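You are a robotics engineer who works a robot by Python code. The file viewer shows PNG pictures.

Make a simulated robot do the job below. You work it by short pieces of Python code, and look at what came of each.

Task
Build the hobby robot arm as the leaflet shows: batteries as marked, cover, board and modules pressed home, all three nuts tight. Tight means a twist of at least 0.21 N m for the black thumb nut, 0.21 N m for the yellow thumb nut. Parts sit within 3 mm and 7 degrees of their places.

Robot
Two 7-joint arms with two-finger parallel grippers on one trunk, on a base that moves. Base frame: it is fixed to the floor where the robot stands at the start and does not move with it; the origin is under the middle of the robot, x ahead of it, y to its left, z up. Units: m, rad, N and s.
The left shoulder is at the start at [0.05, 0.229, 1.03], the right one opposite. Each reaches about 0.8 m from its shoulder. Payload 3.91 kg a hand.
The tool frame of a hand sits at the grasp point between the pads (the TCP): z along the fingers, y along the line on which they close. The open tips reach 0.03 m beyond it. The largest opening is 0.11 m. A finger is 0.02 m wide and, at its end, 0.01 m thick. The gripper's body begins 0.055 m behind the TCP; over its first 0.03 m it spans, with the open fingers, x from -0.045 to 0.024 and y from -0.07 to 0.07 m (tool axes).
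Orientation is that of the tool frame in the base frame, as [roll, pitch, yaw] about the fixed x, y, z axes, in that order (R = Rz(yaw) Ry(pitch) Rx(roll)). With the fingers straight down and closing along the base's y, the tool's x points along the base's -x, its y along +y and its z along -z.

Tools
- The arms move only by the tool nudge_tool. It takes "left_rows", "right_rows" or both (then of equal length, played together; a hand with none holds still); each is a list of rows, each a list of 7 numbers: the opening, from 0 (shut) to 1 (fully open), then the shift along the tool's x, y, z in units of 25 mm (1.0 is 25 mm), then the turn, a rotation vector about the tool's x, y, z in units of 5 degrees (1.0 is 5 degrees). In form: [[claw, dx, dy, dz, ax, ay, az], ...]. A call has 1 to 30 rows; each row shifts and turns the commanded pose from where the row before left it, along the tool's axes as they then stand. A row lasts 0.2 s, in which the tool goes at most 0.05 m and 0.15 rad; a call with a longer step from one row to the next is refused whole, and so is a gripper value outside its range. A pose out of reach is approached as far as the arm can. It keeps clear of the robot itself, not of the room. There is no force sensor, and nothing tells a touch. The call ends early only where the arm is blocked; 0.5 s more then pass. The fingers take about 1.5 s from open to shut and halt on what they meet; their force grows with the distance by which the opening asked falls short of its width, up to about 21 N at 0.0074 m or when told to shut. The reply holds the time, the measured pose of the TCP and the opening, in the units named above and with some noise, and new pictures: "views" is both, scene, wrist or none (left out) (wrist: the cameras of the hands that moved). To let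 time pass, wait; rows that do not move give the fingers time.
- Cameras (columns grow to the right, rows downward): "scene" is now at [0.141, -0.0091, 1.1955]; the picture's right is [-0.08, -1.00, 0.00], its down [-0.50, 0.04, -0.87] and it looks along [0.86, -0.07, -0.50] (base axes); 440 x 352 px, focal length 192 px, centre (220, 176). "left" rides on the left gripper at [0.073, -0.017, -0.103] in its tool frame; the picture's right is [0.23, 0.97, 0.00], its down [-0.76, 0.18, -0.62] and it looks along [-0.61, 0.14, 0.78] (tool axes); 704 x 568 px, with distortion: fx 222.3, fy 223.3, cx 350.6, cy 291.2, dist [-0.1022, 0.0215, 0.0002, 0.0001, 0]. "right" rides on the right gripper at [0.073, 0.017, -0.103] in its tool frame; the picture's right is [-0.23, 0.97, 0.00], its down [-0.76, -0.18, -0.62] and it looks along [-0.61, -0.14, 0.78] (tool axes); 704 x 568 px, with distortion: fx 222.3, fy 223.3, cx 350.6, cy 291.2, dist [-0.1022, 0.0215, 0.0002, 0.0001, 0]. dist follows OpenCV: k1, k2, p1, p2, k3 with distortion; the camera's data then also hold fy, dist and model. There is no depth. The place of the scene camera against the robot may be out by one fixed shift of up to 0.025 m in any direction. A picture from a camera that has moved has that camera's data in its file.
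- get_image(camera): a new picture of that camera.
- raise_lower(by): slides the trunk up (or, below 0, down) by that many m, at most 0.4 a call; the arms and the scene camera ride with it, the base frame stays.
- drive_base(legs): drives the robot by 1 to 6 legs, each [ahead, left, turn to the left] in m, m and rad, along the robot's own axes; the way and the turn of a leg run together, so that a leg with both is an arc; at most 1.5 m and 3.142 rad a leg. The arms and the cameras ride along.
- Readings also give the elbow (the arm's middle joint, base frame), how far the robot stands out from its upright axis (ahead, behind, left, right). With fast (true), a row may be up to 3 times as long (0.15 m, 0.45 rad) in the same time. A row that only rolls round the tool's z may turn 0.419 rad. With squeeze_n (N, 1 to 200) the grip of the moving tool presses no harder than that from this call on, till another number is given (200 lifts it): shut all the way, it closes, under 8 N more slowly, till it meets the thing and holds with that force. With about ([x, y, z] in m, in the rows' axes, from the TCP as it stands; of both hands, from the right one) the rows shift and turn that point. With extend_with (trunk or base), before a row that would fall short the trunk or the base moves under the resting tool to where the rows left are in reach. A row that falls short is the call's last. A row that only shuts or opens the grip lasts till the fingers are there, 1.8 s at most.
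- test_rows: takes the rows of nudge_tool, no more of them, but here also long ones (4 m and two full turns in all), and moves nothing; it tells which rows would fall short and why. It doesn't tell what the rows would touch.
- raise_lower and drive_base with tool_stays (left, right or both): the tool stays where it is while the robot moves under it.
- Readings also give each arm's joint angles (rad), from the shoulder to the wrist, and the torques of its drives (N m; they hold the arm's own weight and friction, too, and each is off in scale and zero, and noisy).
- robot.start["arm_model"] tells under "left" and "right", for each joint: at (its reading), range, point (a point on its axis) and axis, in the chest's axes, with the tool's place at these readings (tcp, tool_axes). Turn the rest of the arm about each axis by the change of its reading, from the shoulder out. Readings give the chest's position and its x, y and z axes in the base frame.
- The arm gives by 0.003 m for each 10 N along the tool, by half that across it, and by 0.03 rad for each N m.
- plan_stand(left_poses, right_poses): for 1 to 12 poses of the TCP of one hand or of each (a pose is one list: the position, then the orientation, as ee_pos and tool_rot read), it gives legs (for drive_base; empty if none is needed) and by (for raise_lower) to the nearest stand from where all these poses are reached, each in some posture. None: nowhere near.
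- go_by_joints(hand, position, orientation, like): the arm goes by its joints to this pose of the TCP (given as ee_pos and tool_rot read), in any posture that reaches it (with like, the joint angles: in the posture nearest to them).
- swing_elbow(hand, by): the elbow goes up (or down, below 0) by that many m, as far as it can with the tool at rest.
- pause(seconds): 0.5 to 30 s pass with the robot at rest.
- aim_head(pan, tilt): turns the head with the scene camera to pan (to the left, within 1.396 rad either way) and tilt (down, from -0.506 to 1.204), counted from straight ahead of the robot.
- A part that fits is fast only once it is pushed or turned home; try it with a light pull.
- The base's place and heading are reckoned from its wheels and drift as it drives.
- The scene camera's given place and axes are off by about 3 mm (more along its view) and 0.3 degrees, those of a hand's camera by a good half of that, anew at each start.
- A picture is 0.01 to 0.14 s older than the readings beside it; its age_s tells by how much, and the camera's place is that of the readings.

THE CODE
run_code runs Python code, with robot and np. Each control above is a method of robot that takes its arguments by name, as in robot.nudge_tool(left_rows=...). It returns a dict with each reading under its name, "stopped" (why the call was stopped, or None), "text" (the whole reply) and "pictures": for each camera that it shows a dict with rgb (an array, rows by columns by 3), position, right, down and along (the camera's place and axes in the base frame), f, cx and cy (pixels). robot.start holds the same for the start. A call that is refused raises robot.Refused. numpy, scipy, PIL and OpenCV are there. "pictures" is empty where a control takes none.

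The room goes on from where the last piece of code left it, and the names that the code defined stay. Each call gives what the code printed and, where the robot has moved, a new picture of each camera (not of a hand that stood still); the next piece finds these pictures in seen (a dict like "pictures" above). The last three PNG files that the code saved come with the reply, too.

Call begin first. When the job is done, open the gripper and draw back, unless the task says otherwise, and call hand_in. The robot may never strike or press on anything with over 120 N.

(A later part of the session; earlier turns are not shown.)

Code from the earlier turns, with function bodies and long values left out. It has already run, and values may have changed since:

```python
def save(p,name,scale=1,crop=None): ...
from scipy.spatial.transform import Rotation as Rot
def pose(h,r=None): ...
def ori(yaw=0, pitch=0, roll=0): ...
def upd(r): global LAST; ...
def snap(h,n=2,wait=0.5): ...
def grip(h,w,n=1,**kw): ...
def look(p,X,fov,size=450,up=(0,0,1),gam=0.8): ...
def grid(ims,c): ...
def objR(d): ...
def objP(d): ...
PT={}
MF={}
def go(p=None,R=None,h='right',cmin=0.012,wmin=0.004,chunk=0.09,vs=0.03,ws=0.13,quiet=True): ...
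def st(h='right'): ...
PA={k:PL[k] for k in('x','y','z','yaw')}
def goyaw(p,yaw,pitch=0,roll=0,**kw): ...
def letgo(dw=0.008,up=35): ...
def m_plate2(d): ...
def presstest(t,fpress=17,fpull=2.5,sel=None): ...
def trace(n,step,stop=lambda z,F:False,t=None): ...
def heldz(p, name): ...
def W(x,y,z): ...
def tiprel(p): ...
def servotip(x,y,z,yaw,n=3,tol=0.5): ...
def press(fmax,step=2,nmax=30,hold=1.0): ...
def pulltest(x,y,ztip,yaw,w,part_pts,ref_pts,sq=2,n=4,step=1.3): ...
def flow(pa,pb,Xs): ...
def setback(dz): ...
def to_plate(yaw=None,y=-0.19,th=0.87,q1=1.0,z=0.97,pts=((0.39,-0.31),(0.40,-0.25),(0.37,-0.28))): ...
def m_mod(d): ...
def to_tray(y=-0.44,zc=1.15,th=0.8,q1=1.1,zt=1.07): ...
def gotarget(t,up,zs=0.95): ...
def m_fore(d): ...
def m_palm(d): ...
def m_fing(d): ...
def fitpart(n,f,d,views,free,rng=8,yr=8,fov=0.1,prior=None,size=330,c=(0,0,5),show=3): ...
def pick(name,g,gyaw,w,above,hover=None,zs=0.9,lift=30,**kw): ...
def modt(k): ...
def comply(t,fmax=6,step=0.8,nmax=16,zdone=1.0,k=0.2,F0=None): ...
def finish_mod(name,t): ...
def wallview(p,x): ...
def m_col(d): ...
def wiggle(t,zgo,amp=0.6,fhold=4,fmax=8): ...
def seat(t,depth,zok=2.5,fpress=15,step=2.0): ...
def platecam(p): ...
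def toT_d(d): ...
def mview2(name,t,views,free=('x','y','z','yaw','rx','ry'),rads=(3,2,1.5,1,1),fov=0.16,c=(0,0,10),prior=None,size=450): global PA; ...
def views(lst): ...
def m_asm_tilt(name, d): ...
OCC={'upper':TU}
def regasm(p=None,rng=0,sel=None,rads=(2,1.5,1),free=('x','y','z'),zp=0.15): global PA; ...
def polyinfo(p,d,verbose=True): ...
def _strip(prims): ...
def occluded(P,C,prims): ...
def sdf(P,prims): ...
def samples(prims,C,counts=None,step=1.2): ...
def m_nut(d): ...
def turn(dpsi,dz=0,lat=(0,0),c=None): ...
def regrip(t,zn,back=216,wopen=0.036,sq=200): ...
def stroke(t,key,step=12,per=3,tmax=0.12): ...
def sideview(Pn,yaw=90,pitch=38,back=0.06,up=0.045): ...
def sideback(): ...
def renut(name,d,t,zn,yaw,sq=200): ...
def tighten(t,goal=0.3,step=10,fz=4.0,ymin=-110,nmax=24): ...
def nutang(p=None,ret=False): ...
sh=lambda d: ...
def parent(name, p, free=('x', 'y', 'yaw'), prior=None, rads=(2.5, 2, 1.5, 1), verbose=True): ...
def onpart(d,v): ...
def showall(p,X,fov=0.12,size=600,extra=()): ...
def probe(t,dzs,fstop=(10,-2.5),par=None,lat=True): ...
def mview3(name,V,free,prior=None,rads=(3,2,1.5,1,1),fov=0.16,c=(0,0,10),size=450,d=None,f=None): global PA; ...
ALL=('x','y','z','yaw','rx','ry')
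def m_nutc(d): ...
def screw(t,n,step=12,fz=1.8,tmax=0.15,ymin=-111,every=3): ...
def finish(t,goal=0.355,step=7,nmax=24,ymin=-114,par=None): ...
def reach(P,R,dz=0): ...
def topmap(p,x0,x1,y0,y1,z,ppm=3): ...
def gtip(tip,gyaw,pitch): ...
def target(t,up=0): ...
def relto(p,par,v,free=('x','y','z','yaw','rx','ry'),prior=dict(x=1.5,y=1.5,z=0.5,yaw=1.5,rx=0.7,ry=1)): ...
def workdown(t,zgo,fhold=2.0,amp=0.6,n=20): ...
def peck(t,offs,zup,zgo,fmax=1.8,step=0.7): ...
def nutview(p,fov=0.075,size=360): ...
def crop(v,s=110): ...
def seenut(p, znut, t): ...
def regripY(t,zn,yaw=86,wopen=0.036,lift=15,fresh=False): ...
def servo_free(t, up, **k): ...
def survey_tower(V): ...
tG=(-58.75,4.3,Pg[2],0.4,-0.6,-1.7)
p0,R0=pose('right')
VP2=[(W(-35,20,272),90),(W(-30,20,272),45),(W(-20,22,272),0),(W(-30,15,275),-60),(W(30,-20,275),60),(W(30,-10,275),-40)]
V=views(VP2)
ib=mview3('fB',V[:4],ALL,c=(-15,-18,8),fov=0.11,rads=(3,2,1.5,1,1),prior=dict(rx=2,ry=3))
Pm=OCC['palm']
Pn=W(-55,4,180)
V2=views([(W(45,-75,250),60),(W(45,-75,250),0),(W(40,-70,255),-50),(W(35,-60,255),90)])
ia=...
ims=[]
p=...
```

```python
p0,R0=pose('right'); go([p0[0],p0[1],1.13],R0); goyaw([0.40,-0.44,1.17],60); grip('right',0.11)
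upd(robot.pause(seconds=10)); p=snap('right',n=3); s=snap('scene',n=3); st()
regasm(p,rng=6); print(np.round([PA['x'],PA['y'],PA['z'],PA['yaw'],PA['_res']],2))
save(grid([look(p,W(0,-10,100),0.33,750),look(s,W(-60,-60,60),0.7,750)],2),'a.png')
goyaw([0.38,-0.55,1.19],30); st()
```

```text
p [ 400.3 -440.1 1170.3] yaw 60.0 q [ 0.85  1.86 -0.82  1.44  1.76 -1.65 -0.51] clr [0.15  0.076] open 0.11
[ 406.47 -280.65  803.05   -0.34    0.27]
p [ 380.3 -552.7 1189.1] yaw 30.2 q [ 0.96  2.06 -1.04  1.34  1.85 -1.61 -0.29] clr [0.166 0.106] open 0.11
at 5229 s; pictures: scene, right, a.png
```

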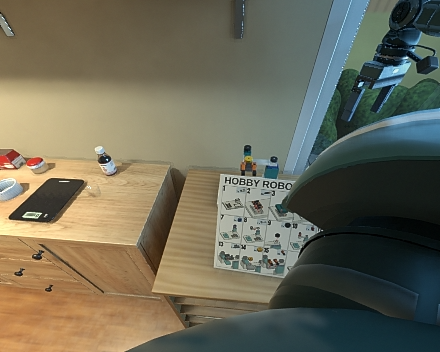

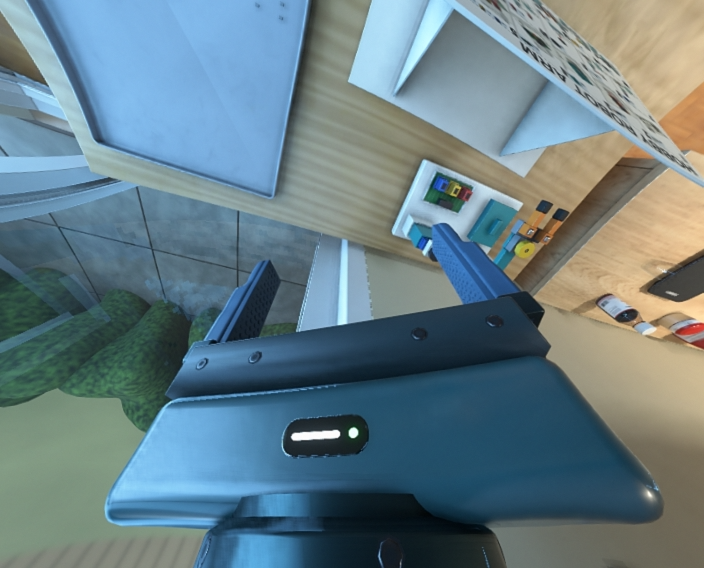

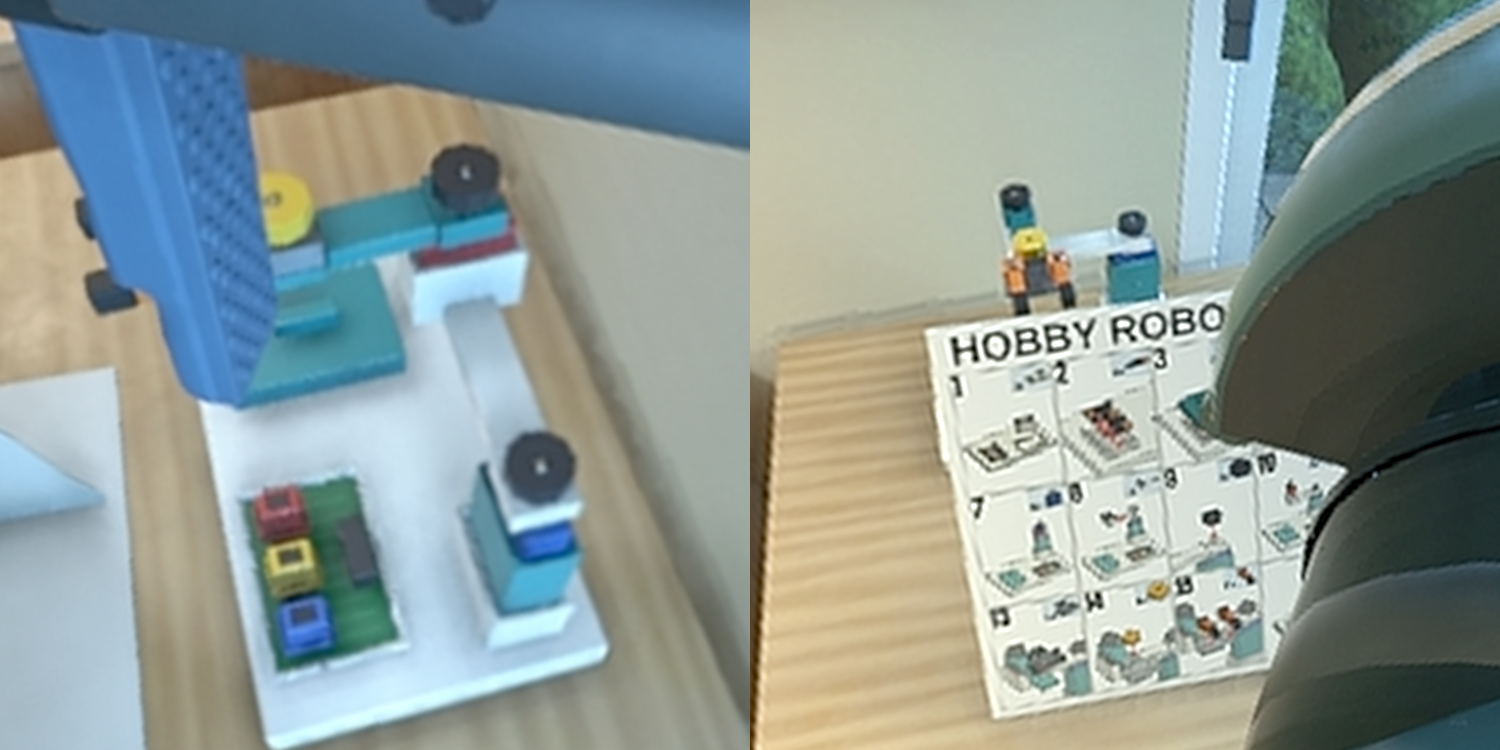

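Request:
hand_in()

```text
Handed in.
```

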